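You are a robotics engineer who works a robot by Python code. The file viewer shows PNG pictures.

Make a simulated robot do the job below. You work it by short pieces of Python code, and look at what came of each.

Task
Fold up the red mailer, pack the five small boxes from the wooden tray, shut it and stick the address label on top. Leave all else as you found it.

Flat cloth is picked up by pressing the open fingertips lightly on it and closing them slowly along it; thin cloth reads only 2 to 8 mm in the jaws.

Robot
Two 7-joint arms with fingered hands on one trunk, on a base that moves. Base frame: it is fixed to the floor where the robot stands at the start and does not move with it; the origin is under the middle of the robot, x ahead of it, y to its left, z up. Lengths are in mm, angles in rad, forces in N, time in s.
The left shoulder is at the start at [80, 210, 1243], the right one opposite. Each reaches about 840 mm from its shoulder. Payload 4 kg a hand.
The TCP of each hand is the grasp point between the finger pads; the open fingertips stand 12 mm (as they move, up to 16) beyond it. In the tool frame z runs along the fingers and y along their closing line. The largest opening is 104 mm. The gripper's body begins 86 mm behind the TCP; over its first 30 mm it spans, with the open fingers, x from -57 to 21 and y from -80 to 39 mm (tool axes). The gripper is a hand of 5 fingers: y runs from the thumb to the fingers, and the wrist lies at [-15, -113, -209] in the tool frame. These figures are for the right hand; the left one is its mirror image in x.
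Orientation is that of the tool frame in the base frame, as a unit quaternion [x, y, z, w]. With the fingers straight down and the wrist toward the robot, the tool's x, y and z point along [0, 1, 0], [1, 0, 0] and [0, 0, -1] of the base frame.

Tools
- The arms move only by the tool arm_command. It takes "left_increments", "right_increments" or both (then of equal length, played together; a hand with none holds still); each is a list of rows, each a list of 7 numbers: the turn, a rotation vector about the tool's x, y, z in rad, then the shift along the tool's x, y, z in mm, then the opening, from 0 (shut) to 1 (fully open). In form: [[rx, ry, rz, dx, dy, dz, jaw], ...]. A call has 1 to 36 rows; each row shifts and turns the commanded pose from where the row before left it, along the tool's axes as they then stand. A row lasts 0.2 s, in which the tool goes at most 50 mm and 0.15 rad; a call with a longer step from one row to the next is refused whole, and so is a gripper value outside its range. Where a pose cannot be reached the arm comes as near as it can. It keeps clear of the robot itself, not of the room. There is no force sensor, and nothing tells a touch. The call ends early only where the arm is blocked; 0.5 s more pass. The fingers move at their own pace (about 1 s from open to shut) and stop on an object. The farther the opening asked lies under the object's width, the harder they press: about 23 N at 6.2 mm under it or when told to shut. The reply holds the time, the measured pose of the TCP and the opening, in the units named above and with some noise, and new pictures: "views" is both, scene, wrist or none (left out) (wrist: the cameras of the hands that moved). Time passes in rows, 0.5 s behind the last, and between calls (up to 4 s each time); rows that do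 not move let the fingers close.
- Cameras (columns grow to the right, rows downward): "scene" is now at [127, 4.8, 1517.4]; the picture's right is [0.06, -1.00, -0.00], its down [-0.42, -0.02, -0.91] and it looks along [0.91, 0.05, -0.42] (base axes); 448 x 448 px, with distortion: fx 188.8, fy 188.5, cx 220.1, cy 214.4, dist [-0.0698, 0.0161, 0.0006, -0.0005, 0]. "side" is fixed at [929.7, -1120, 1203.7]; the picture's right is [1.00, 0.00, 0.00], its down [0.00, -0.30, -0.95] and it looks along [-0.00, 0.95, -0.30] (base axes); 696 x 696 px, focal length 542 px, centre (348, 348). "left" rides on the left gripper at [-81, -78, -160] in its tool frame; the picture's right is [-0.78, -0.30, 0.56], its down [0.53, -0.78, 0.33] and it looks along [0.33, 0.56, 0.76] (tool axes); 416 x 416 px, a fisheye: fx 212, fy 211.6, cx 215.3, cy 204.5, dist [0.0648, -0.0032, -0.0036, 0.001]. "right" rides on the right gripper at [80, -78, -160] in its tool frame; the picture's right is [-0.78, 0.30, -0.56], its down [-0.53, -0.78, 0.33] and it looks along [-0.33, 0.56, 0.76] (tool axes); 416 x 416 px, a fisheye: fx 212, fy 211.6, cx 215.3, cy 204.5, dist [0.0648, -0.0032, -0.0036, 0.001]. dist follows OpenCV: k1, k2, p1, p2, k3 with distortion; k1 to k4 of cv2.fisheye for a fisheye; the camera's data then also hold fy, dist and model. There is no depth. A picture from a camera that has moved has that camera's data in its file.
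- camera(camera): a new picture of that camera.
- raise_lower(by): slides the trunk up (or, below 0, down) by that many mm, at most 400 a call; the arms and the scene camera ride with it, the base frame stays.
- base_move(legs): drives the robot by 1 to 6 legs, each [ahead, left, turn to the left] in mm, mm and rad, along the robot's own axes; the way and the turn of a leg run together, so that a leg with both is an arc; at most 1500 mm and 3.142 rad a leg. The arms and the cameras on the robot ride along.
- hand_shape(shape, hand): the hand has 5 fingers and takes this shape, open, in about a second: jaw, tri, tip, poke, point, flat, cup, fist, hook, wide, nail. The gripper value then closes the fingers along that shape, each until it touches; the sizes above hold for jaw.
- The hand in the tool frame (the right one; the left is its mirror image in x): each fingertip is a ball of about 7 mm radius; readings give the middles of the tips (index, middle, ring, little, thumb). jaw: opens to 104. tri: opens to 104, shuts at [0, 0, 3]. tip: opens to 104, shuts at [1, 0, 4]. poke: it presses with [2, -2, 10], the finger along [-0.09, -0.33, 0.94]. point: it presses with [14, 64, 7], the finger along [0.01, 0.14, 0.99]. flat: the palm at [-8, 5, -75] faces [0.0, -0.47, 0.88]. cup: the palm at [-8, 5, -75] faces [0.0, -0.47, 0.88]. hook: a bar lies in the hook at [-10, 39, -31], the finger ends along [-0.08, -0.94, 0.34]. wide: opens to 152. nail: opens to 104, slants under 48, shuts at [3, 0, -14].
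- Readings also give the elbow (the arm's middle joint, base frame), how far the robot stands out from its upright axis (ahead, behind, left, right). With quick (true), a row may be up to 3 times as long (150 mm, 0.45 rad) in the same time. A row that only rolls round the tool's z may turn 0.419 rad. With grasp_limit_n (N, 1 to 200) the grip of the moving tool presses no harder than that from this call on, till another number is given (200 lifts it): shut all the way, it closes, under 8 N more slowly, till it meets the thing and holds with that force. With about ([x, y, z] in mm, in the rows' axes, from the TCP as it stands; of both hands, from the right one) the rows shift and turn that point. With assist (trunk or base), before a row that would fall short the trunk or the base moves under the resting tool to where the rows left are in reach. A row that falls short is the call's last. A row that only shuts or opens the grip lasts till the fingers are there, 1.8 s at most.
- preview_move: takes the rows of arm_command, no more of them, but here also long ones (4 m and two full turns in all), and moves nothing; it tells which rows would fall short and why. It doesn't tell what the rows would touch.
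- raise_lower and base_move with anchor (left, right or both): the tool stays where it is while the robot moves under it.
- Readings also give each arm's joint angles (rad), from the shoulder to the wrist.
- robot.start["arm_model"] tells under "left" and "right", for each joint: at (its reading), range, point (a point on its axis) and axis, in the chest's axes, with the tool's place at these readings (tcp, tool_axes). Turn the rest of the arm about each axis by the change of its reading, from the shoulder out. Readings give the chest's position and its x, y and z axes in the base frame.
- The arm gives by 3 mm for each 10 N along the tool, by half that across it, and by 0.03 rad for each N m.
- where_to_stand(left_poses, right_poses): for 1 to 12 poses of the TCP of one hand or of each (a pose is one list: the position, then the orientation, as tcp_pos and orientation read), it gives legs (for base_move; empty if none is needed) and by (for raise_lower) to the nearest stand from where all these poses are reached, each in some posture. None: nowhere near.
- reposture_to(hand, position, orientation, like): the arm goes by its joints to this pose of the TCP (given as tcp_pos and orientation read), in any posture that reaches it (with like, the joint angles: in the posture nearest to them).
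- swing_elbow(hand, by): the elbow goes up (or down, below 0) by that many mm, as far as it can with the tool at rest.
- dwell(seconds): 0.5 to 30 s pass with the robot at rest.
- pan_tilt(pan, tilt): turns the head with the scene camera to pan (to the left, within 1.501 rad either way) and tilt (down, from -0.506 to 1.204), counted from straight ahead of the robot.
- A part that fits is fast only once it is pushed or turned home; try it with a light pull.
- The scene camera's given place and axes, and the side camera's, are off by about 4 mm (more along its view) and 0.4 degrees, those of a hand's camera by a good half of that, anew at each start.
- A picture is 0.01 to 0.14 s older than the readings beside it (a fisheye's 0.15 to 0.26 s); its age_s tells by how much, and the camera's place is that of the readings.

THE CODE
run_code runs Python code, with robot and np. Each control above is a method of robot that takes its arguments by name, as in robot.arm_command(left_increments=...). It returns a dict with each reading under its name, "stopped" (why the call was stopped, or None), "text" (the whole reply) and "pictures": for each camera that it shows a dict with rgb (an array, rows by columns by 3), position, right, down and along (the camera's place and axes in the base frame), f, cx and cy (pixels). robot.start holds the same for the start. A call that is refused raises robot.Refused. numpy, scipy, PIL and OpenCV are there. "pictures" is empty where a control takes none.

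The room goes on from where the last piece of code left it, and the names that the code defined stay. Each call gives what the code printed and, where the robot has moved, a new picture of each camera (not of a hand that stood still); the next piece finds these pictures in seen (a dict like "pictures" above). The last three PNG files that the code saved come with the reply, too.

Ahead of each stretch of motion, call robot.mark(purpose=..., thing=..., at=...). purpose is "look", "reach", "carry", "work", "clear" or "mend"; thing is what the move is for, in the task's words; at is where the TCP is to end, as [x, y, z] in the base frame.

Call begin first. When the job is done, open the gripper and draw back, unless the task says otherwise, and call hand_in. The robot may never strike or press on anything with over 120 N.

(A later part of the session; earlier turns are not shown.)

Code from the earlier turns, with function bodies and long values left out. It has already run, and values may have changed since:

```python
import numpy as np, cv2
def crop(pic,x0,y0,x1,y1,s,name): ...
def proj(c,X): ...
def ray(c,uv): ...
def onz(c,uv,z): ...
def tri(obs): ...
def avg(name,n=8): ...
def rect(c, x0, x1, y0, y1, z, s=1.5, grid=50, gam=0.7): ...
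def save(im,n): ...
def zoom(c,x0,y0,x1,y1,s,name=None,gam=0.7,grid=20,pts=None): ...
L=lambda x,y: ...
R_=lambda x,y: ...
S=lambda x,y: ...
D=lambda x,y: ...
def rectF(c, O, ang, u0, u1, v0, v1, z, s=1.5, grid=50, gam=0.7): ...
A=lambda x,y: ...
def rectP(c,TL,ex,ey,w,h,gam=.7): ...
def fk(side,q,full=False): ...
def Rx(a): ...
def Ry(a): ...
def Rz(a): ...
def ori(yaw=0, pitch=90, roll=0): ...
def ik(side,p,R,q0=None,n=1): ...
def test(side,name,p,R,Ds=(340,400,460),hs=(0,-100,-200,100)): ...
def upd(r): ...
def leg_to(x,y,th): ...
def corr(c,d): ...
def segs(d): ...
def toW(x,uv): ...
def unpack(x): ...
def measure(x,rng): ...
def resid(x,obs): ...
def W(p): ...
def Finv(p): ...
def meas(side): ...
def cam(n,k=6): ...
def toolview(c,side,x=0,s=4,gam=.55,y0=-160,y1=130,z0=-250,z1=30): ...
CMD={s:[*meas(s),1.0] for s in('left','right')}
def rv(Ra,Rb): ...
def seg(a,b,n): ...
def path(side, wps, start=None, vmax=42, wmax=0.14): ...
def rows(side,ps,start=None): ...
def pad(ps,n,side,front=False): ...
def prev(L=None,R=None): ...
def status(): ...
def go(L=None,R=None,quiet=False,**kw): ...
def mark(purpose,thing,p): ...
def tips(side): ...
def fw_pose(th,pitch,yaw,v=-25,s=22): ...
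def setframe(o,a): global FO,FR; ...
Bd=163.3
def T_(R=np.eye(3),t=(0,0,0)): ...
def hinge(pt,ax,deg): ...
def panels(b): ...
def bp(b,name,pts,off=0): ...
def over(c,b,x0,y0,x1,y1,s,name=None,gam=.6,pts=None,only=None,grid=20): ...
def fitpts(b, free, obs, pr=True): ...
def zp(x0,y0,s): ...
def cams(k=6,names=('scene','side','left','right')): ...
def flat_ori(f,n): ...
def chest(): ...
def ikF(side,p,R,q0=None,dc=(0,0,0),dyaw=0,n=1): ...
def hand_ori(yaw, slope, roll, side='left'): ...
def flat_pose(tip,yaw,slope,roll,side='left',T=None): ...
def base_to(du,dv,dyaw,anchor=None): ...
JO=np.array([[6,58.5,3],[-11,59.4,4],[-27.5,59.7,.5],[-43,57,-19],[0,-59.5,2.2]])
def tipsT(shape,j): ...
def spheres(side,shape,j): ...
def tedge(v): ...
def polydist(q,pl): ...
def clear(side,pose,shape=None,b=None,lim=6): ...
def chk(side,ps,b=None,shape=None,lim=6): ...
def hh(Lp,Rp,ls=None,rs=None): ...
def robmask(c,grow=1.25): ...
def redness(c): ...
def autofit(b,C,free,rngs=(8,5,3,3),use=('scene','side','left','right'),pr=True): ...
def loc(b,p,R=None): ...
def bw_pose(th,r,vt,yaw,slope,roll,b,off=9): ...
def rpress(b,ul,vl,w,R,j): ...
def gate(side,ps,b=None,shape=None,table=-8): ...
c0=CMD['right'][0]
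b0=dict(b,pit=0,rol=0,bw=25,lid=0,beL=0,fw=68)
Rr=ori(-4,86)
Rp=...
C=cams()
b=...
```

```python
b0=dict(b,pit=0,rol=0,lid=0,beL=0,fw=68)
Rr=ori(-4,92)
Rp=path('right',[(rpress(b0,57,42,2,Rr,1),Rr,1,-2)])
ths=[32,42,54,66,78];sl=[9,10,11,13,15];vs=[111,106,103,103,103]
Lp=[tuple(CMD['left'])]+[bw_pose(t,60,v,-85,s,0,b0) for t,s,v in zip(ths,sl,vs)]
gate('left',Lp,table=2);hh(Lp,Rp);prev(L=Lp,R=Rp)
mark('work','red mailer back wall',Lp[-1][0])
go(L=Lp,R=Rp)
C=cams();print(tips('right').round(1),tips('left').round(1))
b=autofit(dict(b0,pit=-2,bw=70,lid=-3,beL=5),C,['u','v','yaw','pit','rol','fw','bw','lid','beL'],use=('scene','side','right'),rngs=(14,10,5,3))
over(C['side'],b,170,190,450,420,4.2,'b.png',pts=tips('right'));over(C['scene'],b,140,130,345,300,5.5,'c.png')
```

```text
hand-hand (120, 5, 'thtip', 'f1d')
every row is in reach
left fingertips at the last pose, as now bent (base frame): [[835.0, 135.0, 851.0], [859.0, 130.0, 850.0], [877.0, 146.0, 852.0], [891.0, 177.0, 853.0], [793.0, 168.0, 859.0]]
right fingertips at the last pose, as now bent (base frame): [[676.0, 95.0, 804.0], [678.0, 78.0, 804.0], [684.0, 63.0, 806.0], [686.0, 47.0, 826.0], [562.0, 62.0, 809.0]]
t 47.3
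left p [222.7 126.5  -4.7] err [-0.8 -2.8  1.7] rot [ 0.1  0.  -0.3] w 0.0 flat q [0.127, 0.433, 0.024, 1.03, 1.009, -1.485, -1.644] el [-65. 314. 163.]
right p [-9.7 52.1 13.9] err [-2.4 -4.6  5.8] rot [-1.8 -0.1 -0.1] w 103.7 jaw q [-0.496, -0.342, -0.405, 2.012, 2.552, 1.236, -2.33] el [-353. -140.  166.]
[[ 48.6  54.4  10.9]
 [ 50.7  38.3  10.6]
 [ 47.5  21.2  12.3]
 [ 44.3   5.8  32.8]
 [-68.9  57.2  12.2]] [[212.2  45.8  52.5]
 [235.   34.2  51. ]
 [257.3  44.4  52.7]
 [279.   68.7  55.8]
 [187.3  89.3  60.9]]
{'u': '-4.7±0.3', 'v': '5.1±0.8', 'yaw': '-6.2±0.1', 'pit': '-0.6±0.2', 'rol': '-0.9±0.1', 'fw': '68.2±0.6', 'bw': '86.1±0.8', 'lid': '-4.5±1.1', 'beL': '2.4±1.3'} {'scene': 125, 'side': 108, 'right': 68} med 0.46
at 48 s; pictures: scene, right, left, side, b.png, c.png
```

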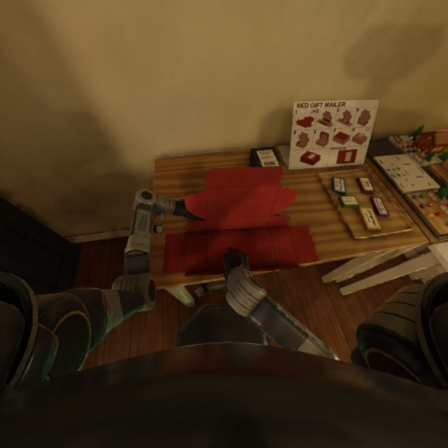

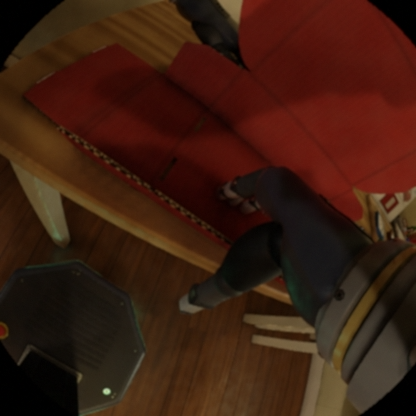

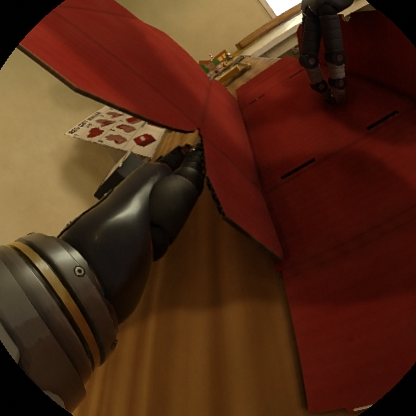

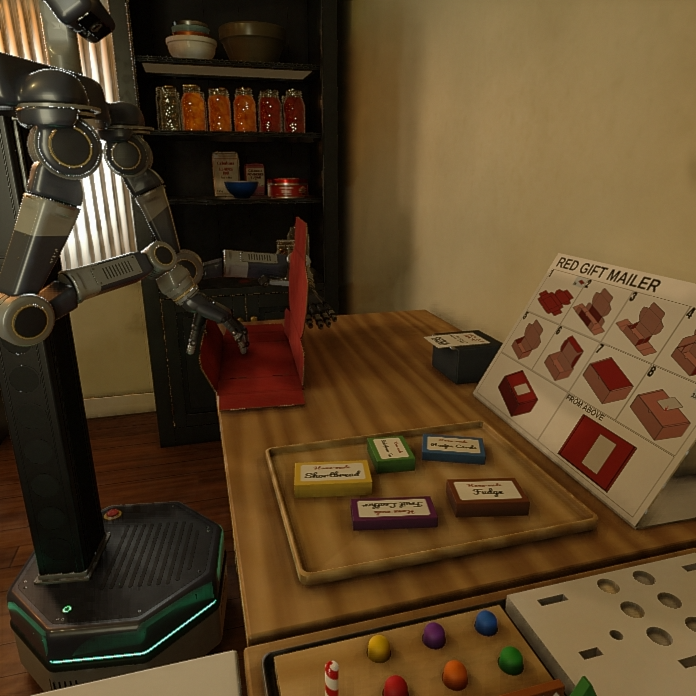

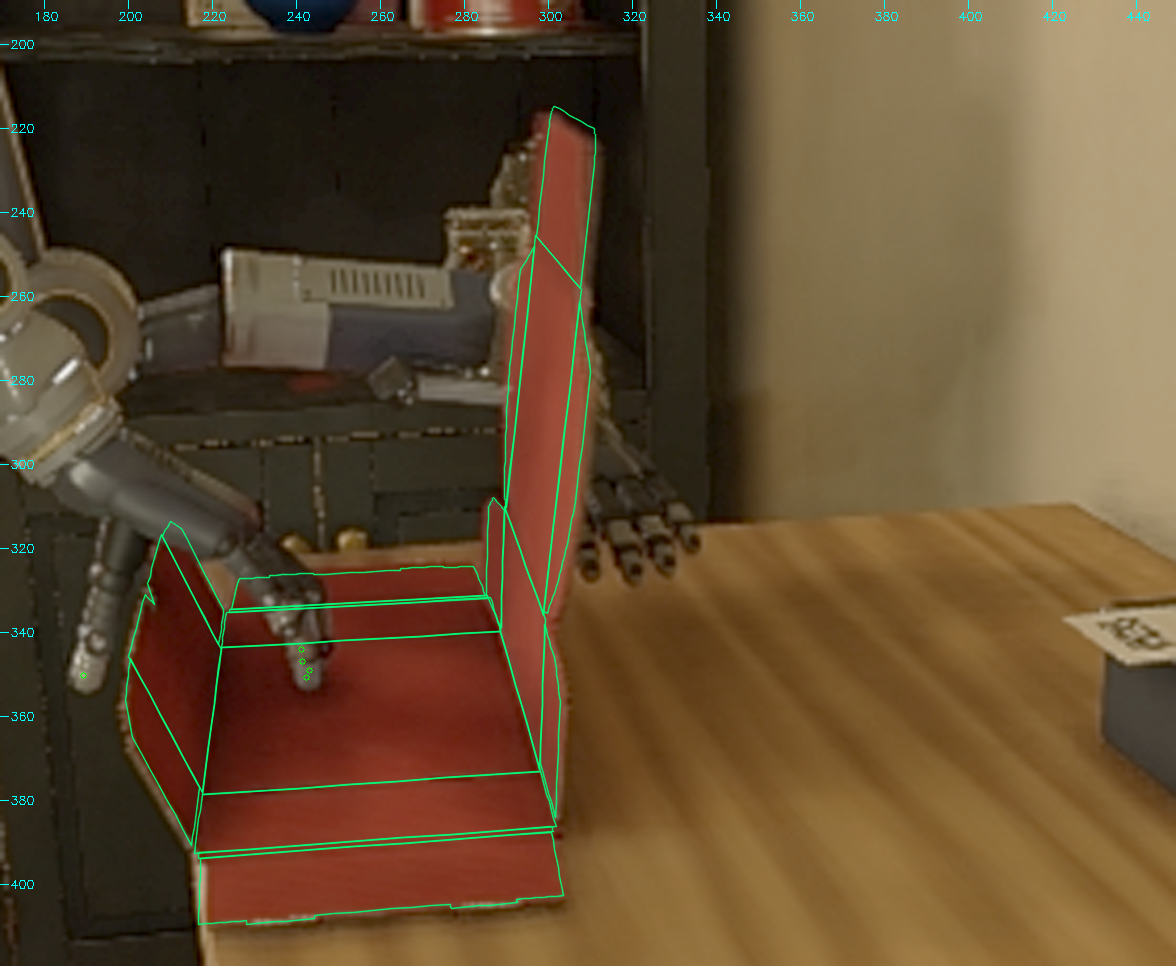

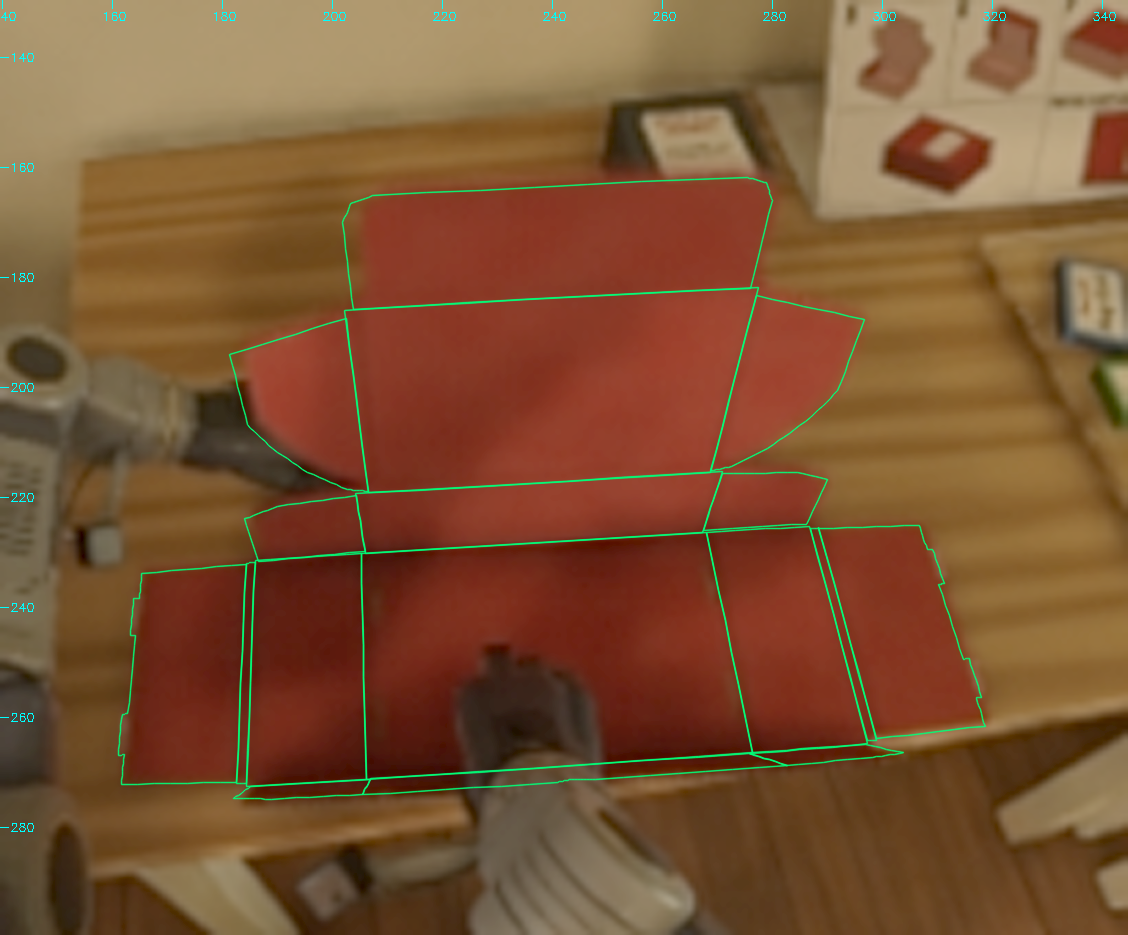

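```python
b0=dict(b,pit=0,rol=0,lid=0,beL=0,fw=68)
p,R=meas('right')
for t in(125,132,138): print(t,clear('right',(p,R,1),b=dict(b0,bw=t,lid=4),lim=20))
ths=[92,104,116,127,137];sl=[17,19,21,23,24]
Lp=[bw_pose(t,59,103,-84,s,0,b0) for t,s in zip(ths,sl)]
Rr=ori(-5,88);pr=rpress(b0,52,40,2,Rr,1);print(pr-CMD['right'][0])
Rp=path('right',[(CMD['right'][0]+Rr@np.zeros(3)+(CMD['right'][1]-Rr)@JO[1],Rr,1,-3)])
gate('left',Lp,table=2);hh(Lp,Rp);prev(L=Lp,R=Rp)
print(clear('right',(Rp[-1][0]+[-2,-4,7],Rr,1),b=dict(b0,bw=136,lid=4),lim=20))
```

```text
125 {'TABLE': ('f1tip', 3), 'base': ('f1tip', 0), 'fw': ('thp', 9)}
132 {'TABLE': ('f1tip', 3), 'base': ('f1tip', 0), 'fw': ('thp', 9), 'tuck': ('cuff', 19)}
138 {'TABLE': ('f1tip', 3), 'base': ('f1tip', 0), 'fw': ('thp', 9), 'lid': ('cuff', 10), 'tuck': ('cuff', -12)}
[ 0.33472101 -1.34460163 -4.14606021]
hand-hand (78, 4, 'thtip', 'f1d')
every row is in reach
left fingertips at the last pose, as now bent (base frame): [[784.0, 122.0, 836.0], [809.0, 118.0, 832.0], [827.0, 134.0, 835.0], [842.0, 163.0, 844.0], [744.0, 155.0, 851.0]]
right fingertips at the last pose, as now bent (base frame): [[676.0, 94.0, 803.0], [682.0, 78.0, 803.0], [684.0, 62.0, 806.0], [684.0, 46.0, 825.0], [562.0, 64.0, 800.0]]
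{'TABLE': ('f1tip', 2), 'base': ('f1tip', 0), 'fw': ('thp', 10), 'tuck': ('cuff', 7)}
at 48 s; pictures: scene, side
```

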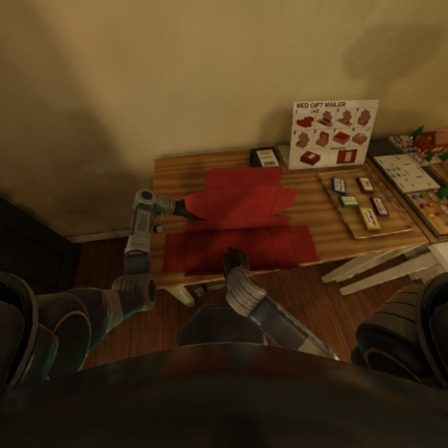

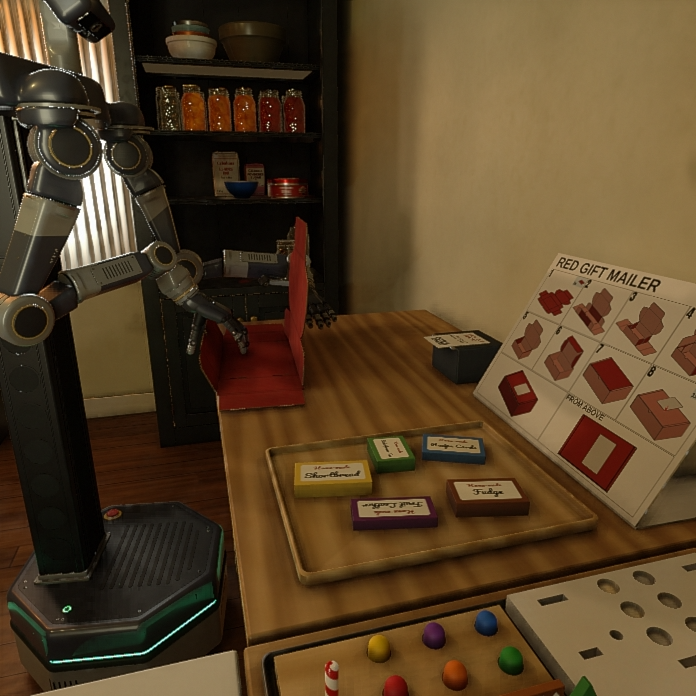

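```python
mark('work','red mailer back wall',Lp[-1][0])
go(L=Lp)
C=cams();print(tips('right').round(1),tips('left').round(1))
b=autofit(dict(b0,bw=134,lid=2),C,['u','v','yaw','fw','bw','lid','tuck'],use=('scene','side'),rngs=(14,10,5,3))
over(C['side'],b,150,190,400,420,4.2,'b.png',pts=tips('left'));over(C['scene'],b,140,170,345,340,5.5,'c.png')
```

```text
t 49.3
left p [174.4 139.   -5.2] err [ 1.5 -1.1  4.6] rot [-0.2 -0.  -0.4] w 0.0 flat q [0.119, 0.279, -0.024, 1.309, 0.866, -1.525, -1.506] el [-108.  317.  149.]
right p [-8.3 52.5 14.3] err [-0.9 -4.2  6.2] rot [-1.6 -0.  -0.3] w 103.7 jaw q [-0.492, -0.337, -0.401, 2.012, 2.564, 1.237, -2.34] el [-355. -138.  166.]
[[ 50.1  54.9  11.1]
 [ 52.   37.2  11.1]
 [ 49.   21.7  12.4]
 [ 46.    6.3  32.9]
 [-67.5  57.5  12.8]] [[163.1  50.8  39.2]
 [185.8  39.4  36. ]
 [208.2  48.9  39.1]
 [230.4  74.   45.2]
 [131.6  94.3  53.8]]
{'u': '-4.8±0.3', 'v': '2.2±1.3', 'yaw': '-5.4±0.1', 'fw': '66.8±0.4', 'bw': '133.5±1.3', 'lid': '4.0±3.0', 'tuck': '0.0±26.7'} {'scene': 117, 'side': 115} med 0.26
at 50 s; pictures: scene, left, side, b.png, c.png
```

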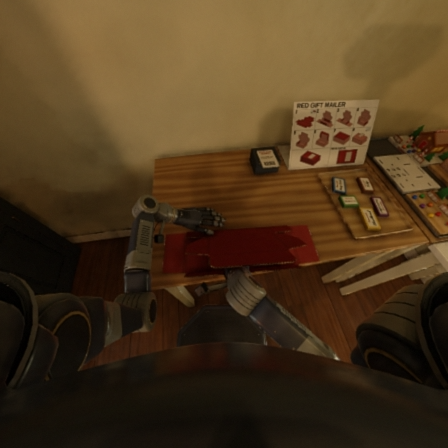

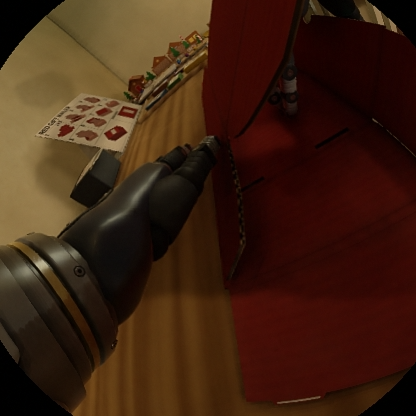

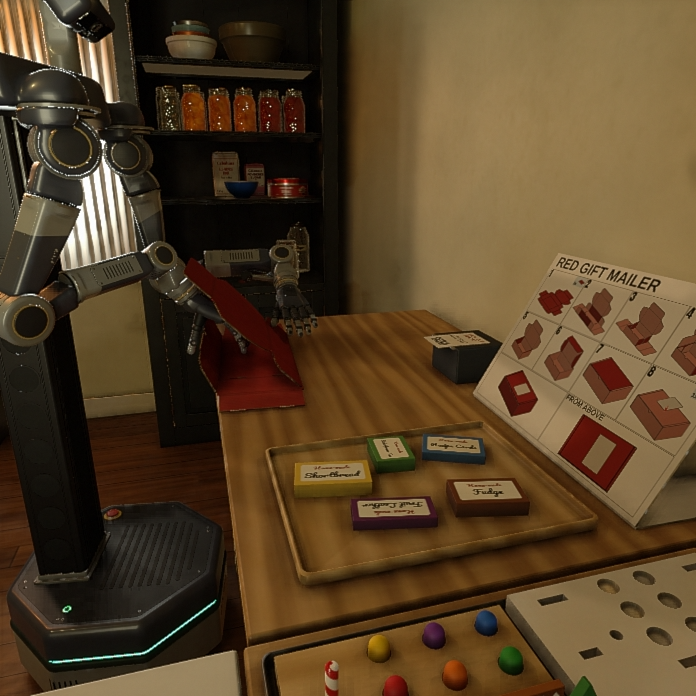

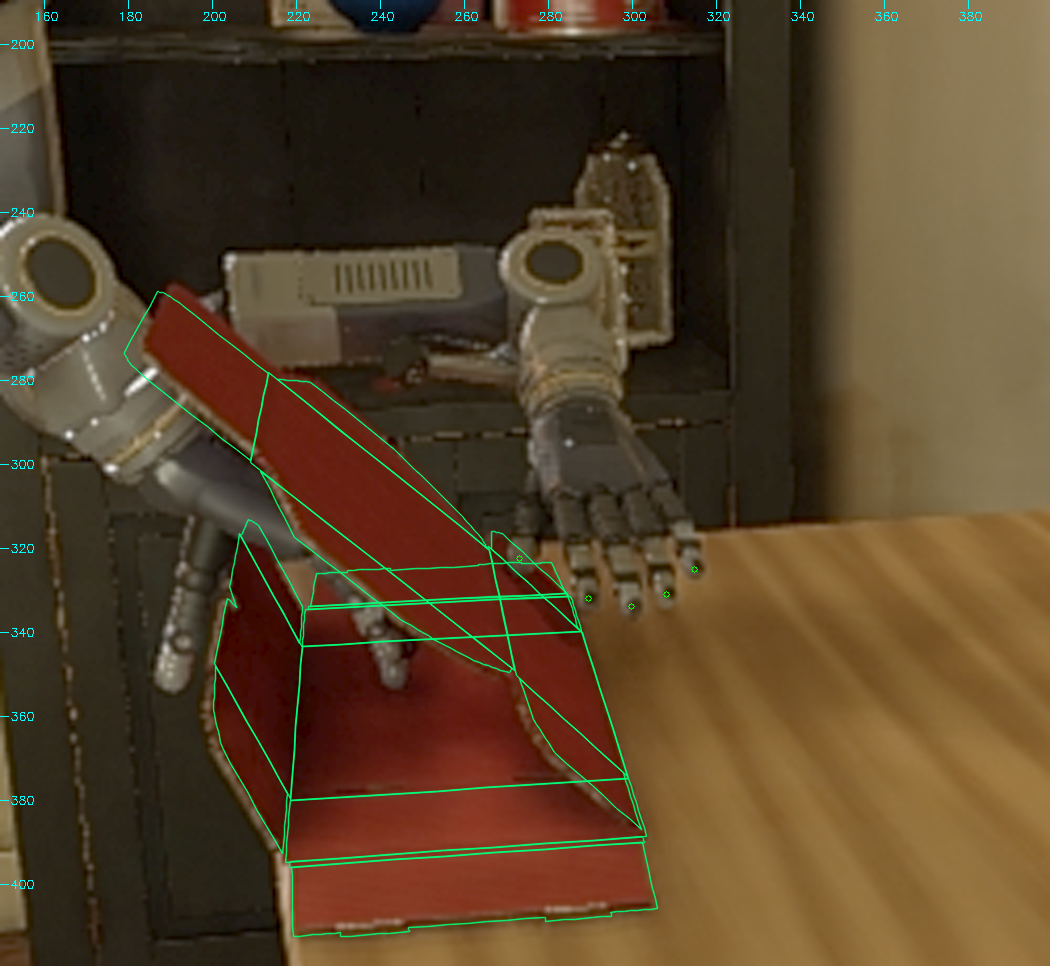

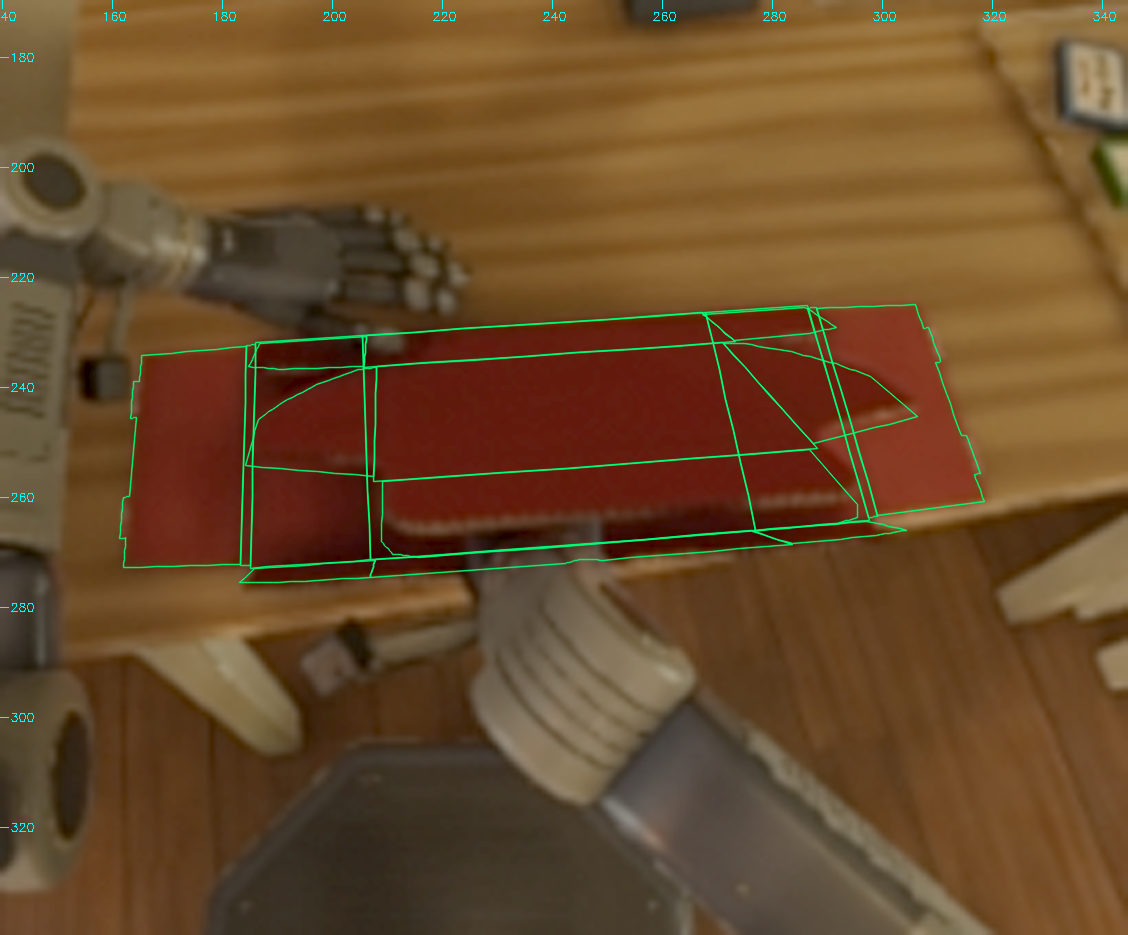

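```python
b0=dict(b,lid=0,tuck=0)
Lp=[bw_pose(t,r_,v,-86,s,0,b0) for t,r_,v,s in[(120,59,103,23),(102,58,104,21),(84,56,106,20),(68,54,110,19),(56,52,125,18),(52,50,152,18),(52,48,178,18)]]
gate('left',Lp,table=2);chk('left',Lp[-3:],dict(b0,bw=62,lid=-3),lim=5);prev(L=Lp)
mark('reach','red mailer left back ear',Lp[-1][0])
go(L=Lp)
C=cams();print(tips('left').round(1))
b=autofit(dict(b0,bw=62,lid=-3),C,['u','v','yaw','fw','bw','lid','tuck','beL','beR','dL'],use=('scene','side','right'),rngs=(14,10,5,3))
over(C['side'],b,170,190,450,420,4.2,'b.png',pts=tips('left'));over(C['scene'],b,140,130,345,300,5.5,'c.png');over(C['left'],b,0,0,416,416,2.4,'a.png')
```

```text
left 0 [248. 147. -23.] {'beL': ('thd', 1)}
left 1 [251. 174. -27.] {'beL': ('thd', 4)}
every row is in reach
left fingertips at the last pose, as now bent (base frame): [[840.0, 207.0, 826.0], [865.0, 202.0, 823.0], [883.0, 218.0, 825.0], [898.0, 247.0, 830.0], [797.0, 243.0, 834.0]]
t 52.2
left p [254.4 197.4 -27.5] err [ 1.7 -2.2  1.4] rot [-0.2  0.1 -0. ] w 0.0 flat q [0.272, 0.593, 0.021, 0.752, 0.937, -1.557, -1.838] el [-23. 337. 185.]
right p [-7.7 52.6 14.7] err [-0.4 -4.2  6.6] rot [-1.6 -0.  -0.3] w 103.7 jaw q [-0.492, -0.337, -0.4, 2.012, 2.564, 1.236, -2.34] el [-355. -138.  166.]
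[[240.7 114.6  25.8]
 [263.2 102.3  23.8]
 [285.8 111.6  26. ]
 [308.7 136.5  29.5]
 [212.5 159.8  34. ]]
{'u': '-5.9±0.4', 'v': '1.0±0.8', 'yaw': '-5.3±0.1', 'fw': '67.7±0.5', 'bw': '57.6±1.1', 'lid': '-11.5±1.8', 'tuck': '29.2±1.6', 'beL': '-1.5±1.8', 'beR': '-0.7±1.4', 'dL': '12.0±2.1'} {'scene': 136, 'side': 100, 'right': 91} med 0.52
at 52 s; pictures: scene, left, side, b.png, c.png, a.png
```

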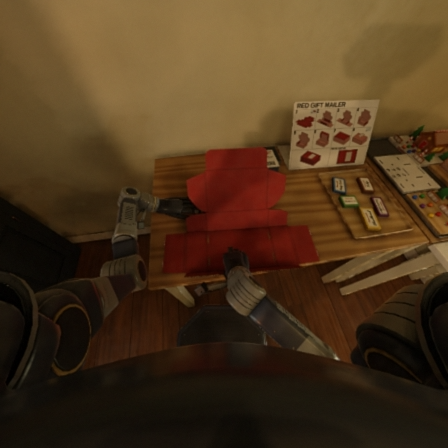

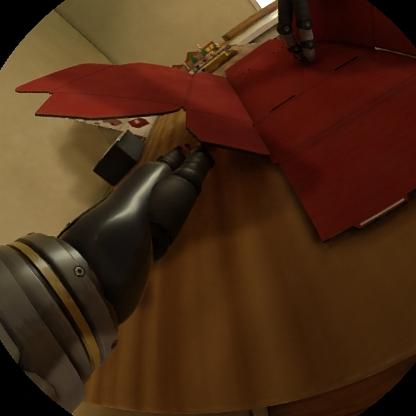

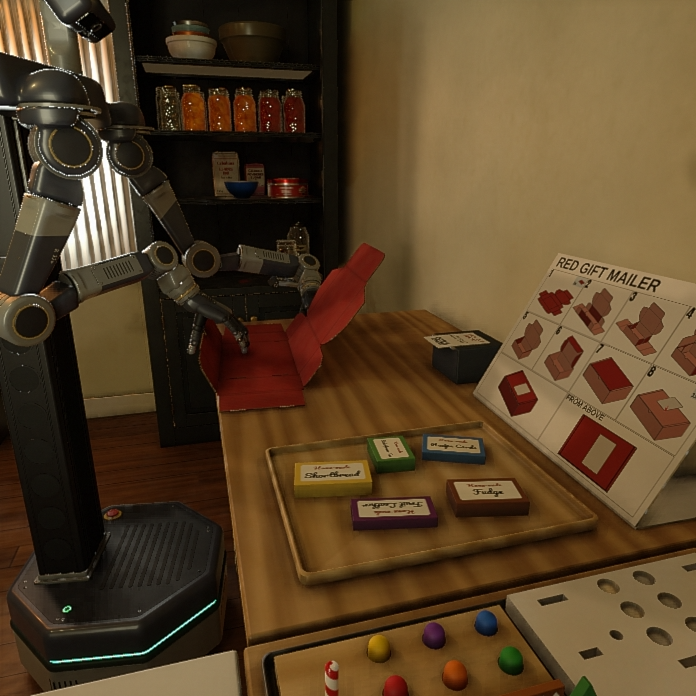

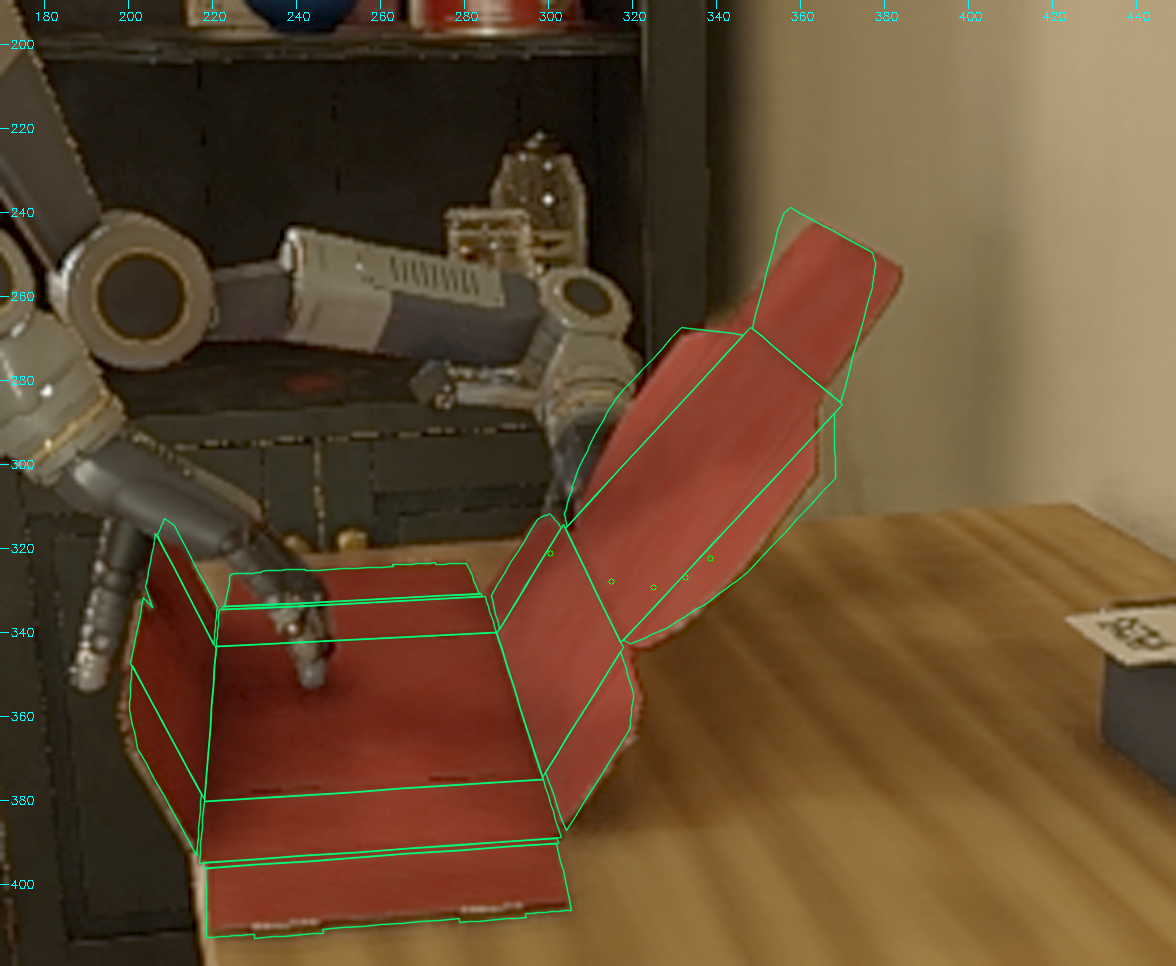

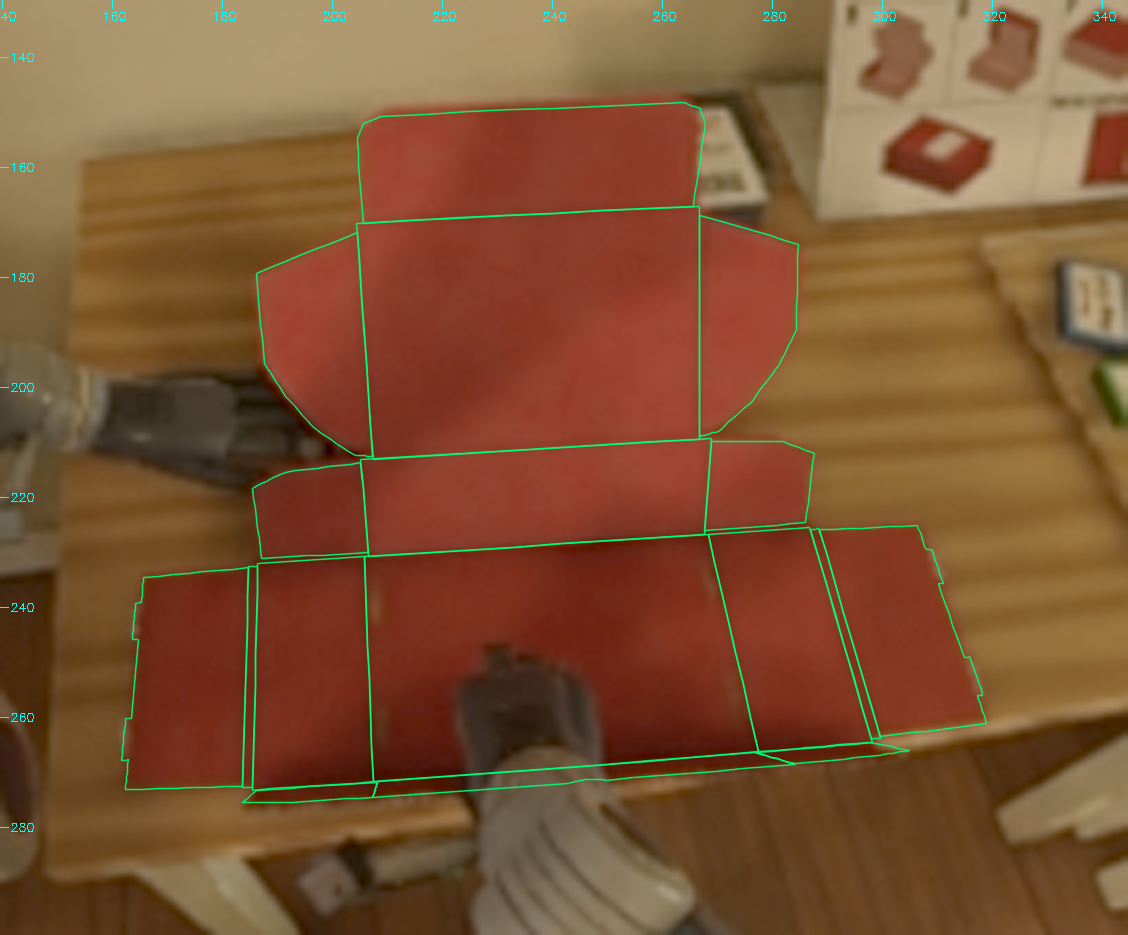

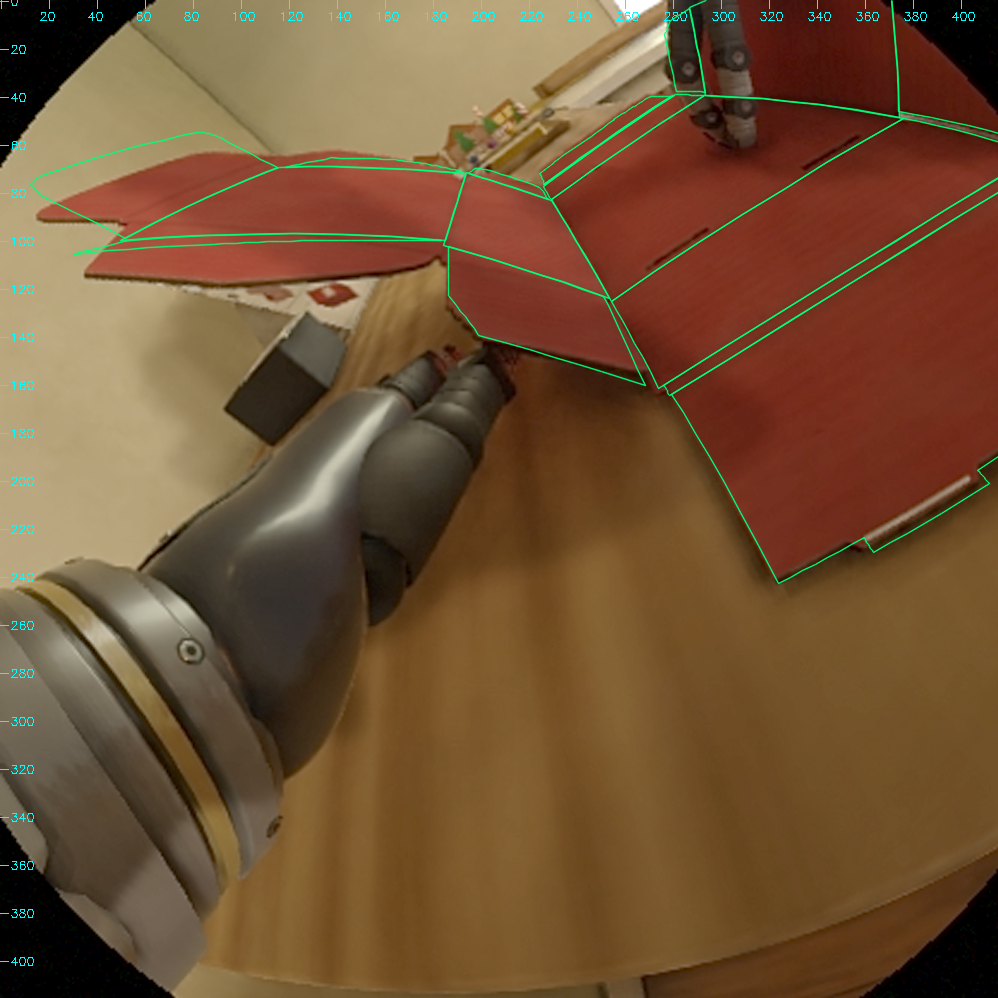

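```python
b=autofit(dict(b,tuck=0,dL=0,lid=-5),C,['u','v','yaw','fw','bw','lid'],use=('scene','side','right','left'),rngs=(8,5,3))
b0=dict(b,beL=0,beR=0,feL=0,feR=0)
def push_pose(side,b,panel,pt,R,wts,shape='flat',j=1,gap=0,sgn=-1,parts=('tip','d')):
    # put the weighted fingertip at pt on the panel's underside, then slide along the normal to touch
    M,pl=panels(b)[panel];T=tipsT(shape,j).copy()
    if side=='left': T[:,0]*=-1
    ref=np.array(wts,float)@T/np.sum(wts);n=sgn*M[:3,2]
    p=M[:3,:3]@np.r_[pt,0]+M[:3,3]+9*n-R@ref
    nm,P_,r_=spheres(side,shape,j);sel=np.array([a.endswith(parts) for a in nm])
    q=(p+P_[sel]@R.T-M[:3,3])@M[:3,:3];ins=polydist(q[:,:2],pl)<3
    if ins.any(): p=p-n*((sgn*q[ins,2]-r_[sel][ins]-1.5).min()-gap)
    return p,R,j
def ear_path(side,b,which,tab):
    s=1 if side=='left' else -1;n='L' if s>0 else 'R';out=[];bs=[]
    for phi,yaw,sl,wts,r,ss in tab:
        bb=dict(b);bb[which+n]=phi;k=np.cos(np.radians(phi))*min(1,max(phi,0)/30)
        if which=='be': bb['bw']+=8*k;pt=(Bd+r,s*(123+ss))
        else: bb['fw']+=6*k;pt=(-r,s*(123+ss))
        R=Rz(b['yaw'])@hand_ori(s*yaw,sl,0,side)
        out.append(push_pose(side,bb,which+n,pt,R,wts));bs.append(bb)
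    return out,bs
# weights: index, middle, ring, little, thumb
tab=[(12,-86,19,(0,0,0,0,1),42,60),(28,-86,21,(1,0,0,0,1),38,58),(45,-86,23,(1,0,0,0,0),35,56),(63,-85,25,(1,1,0,0,0),35,55),(82,-82,27,(0,1,0,0,0),35,56),(100,-77,29,(0,1,0,0,0),35,58),(118,-70,31,(0,1,0,0,0),35,60),(134,-62,33,(0,1,0,0,0),35,62),(148,-54,35,(0,1,0,0,0),35,63)]
Lp,bs=ear_path('left',b0,'be',tab)
chk('left',Lp,bs,lim=5);print([np.linalg.norm(Lp[i][0]-(Lp[i-1][0] if i else CMD['left'][0])).round() for i in range(len(Lp))])
hh(Lp,[tuple(CMD['right'])]);prev(L=Lp)
```

```text
{'u': '-6.2±0.3', 'v': '1.8±0.8', 'yaw': '-5.5±0.1', 'fw': '68.2±0.5', 'bw': '56.1±0.7', 'lid': '-6.4±0.9'} {'scene': 136, 'side': 108, 'right': 99, 'left': 104} med 0.59
left 0 [234. 207. -23.] {'beL': ('thtip', 1)}
left 1 [195. 224.  -6.] {'beL': ('thtip', 0)}
left 2 [173. 242.   6.] {'beL': ('f0tip', 1)}
left 3 [151. 237.  16.] {'beL': ('f1tip', 1)}
left 4 [128. 228.  25.] {'beL': ('f1tip', 1)}
left 5 [116. 210.  32.] {'beL': ('f1tip', 0)}
left 6 [106. 188.  36.] {'beL': ('f1tip', 1)}
left 7 [ 97. 166.  36.] {'beL': ('f1tip', 0)}
left 8 [ 92. 146.  34.] {'beL': ('f1tip', 0)}
[np.float64(21.0), np.float64(46.0), np.float64(31.0), np.float64(24.0), np.float64(27.0), np.float64(23.0), np.float64(25.0), np.float64(24.0), np.float64(21.0)]
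hand-hand (24, 8, 'cam', 'cam')
every row is in reach
left fingertips at the last pose, as now bent (base frame): [[753.0, 120.0, 862.0], [776.0, 130.0, 856.0], [784.0, 152.0, 861.0], [783.0, 183.0, 873.0], [704.0, 126.0, 883.0]]
at 52 s; pictures: scene, side
```

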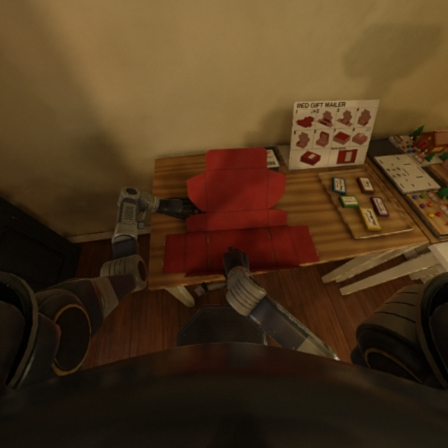

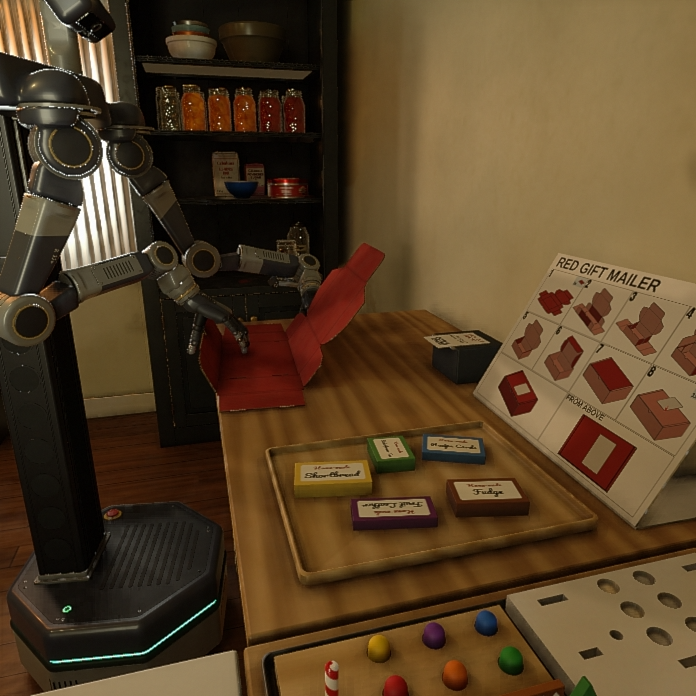

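```python
tab=tab[:6]+[(118,-70,31,(0,1,0,0,0),32,60),(132,-63,33,(0,1,0,0,0),29,62),(143,-57,35,(0,1,0,0,0),27,63)]
Lp,bs=ear_path('left',b0,'be',tab);gate('left',Lp,table=2)
mark('work','red mailer left back ear',Lp[-1][0])
go(L=Lp)
C=cams();print(tips('left').round(1))
b=dict(b0,beL=140,bw=50)
b=autofit(b,C,['u','v','yaw','bw','lid'],use=('scene','side'),rngs=(10,5,3))
over(C['side'],b,190,240,400,420,5.5,'b.png',pts=tips('left'));over(C['right'],b,40,0,340,280,3.6,'c.png',only=['beL','bw']);over(C['left'],b,60,0,416,300,3,'a.png',only=['beL','bw'])
```

```text
t 54.6
left p [ 86.4 153.3  29.9] err [-2.2 -0.5 -0.5] rot [-0.1  0.1  0.1] w 0.0 flat q [0.14, -0.147, -0.195, 1.948, 0.475, -1.365, -0.873] el [-238.  326.  149.]
right p [-7.8 52.5 14.6] err [-0.4 -4.3  6.5] rot [-1.6 -0.  -0.3] w 103.7 jaw q [-0.492, -0.335, -0.398, 2.011, 2.567, 1.236, -2.342] el [-351. -138.  170.]
[[119.8  63.2  55.7]
 [144.5  63.5  53.7]
 [160.7  82.4  56.1]
 [169.7 113.4  67. ]
 [ 75.7  84.6  77.6]]
{'u': '-7.4±0.5', 'v': '3.0±1.0', 'yaw': '-5.1±0.1', 'bw': '46.7±0.8', 'lid': '0.7±1.2'} {'scene': 118, 'side': 105} med 0.71
at 55 s; pictures: scene, left, side, b.png, c.png, a.png
```

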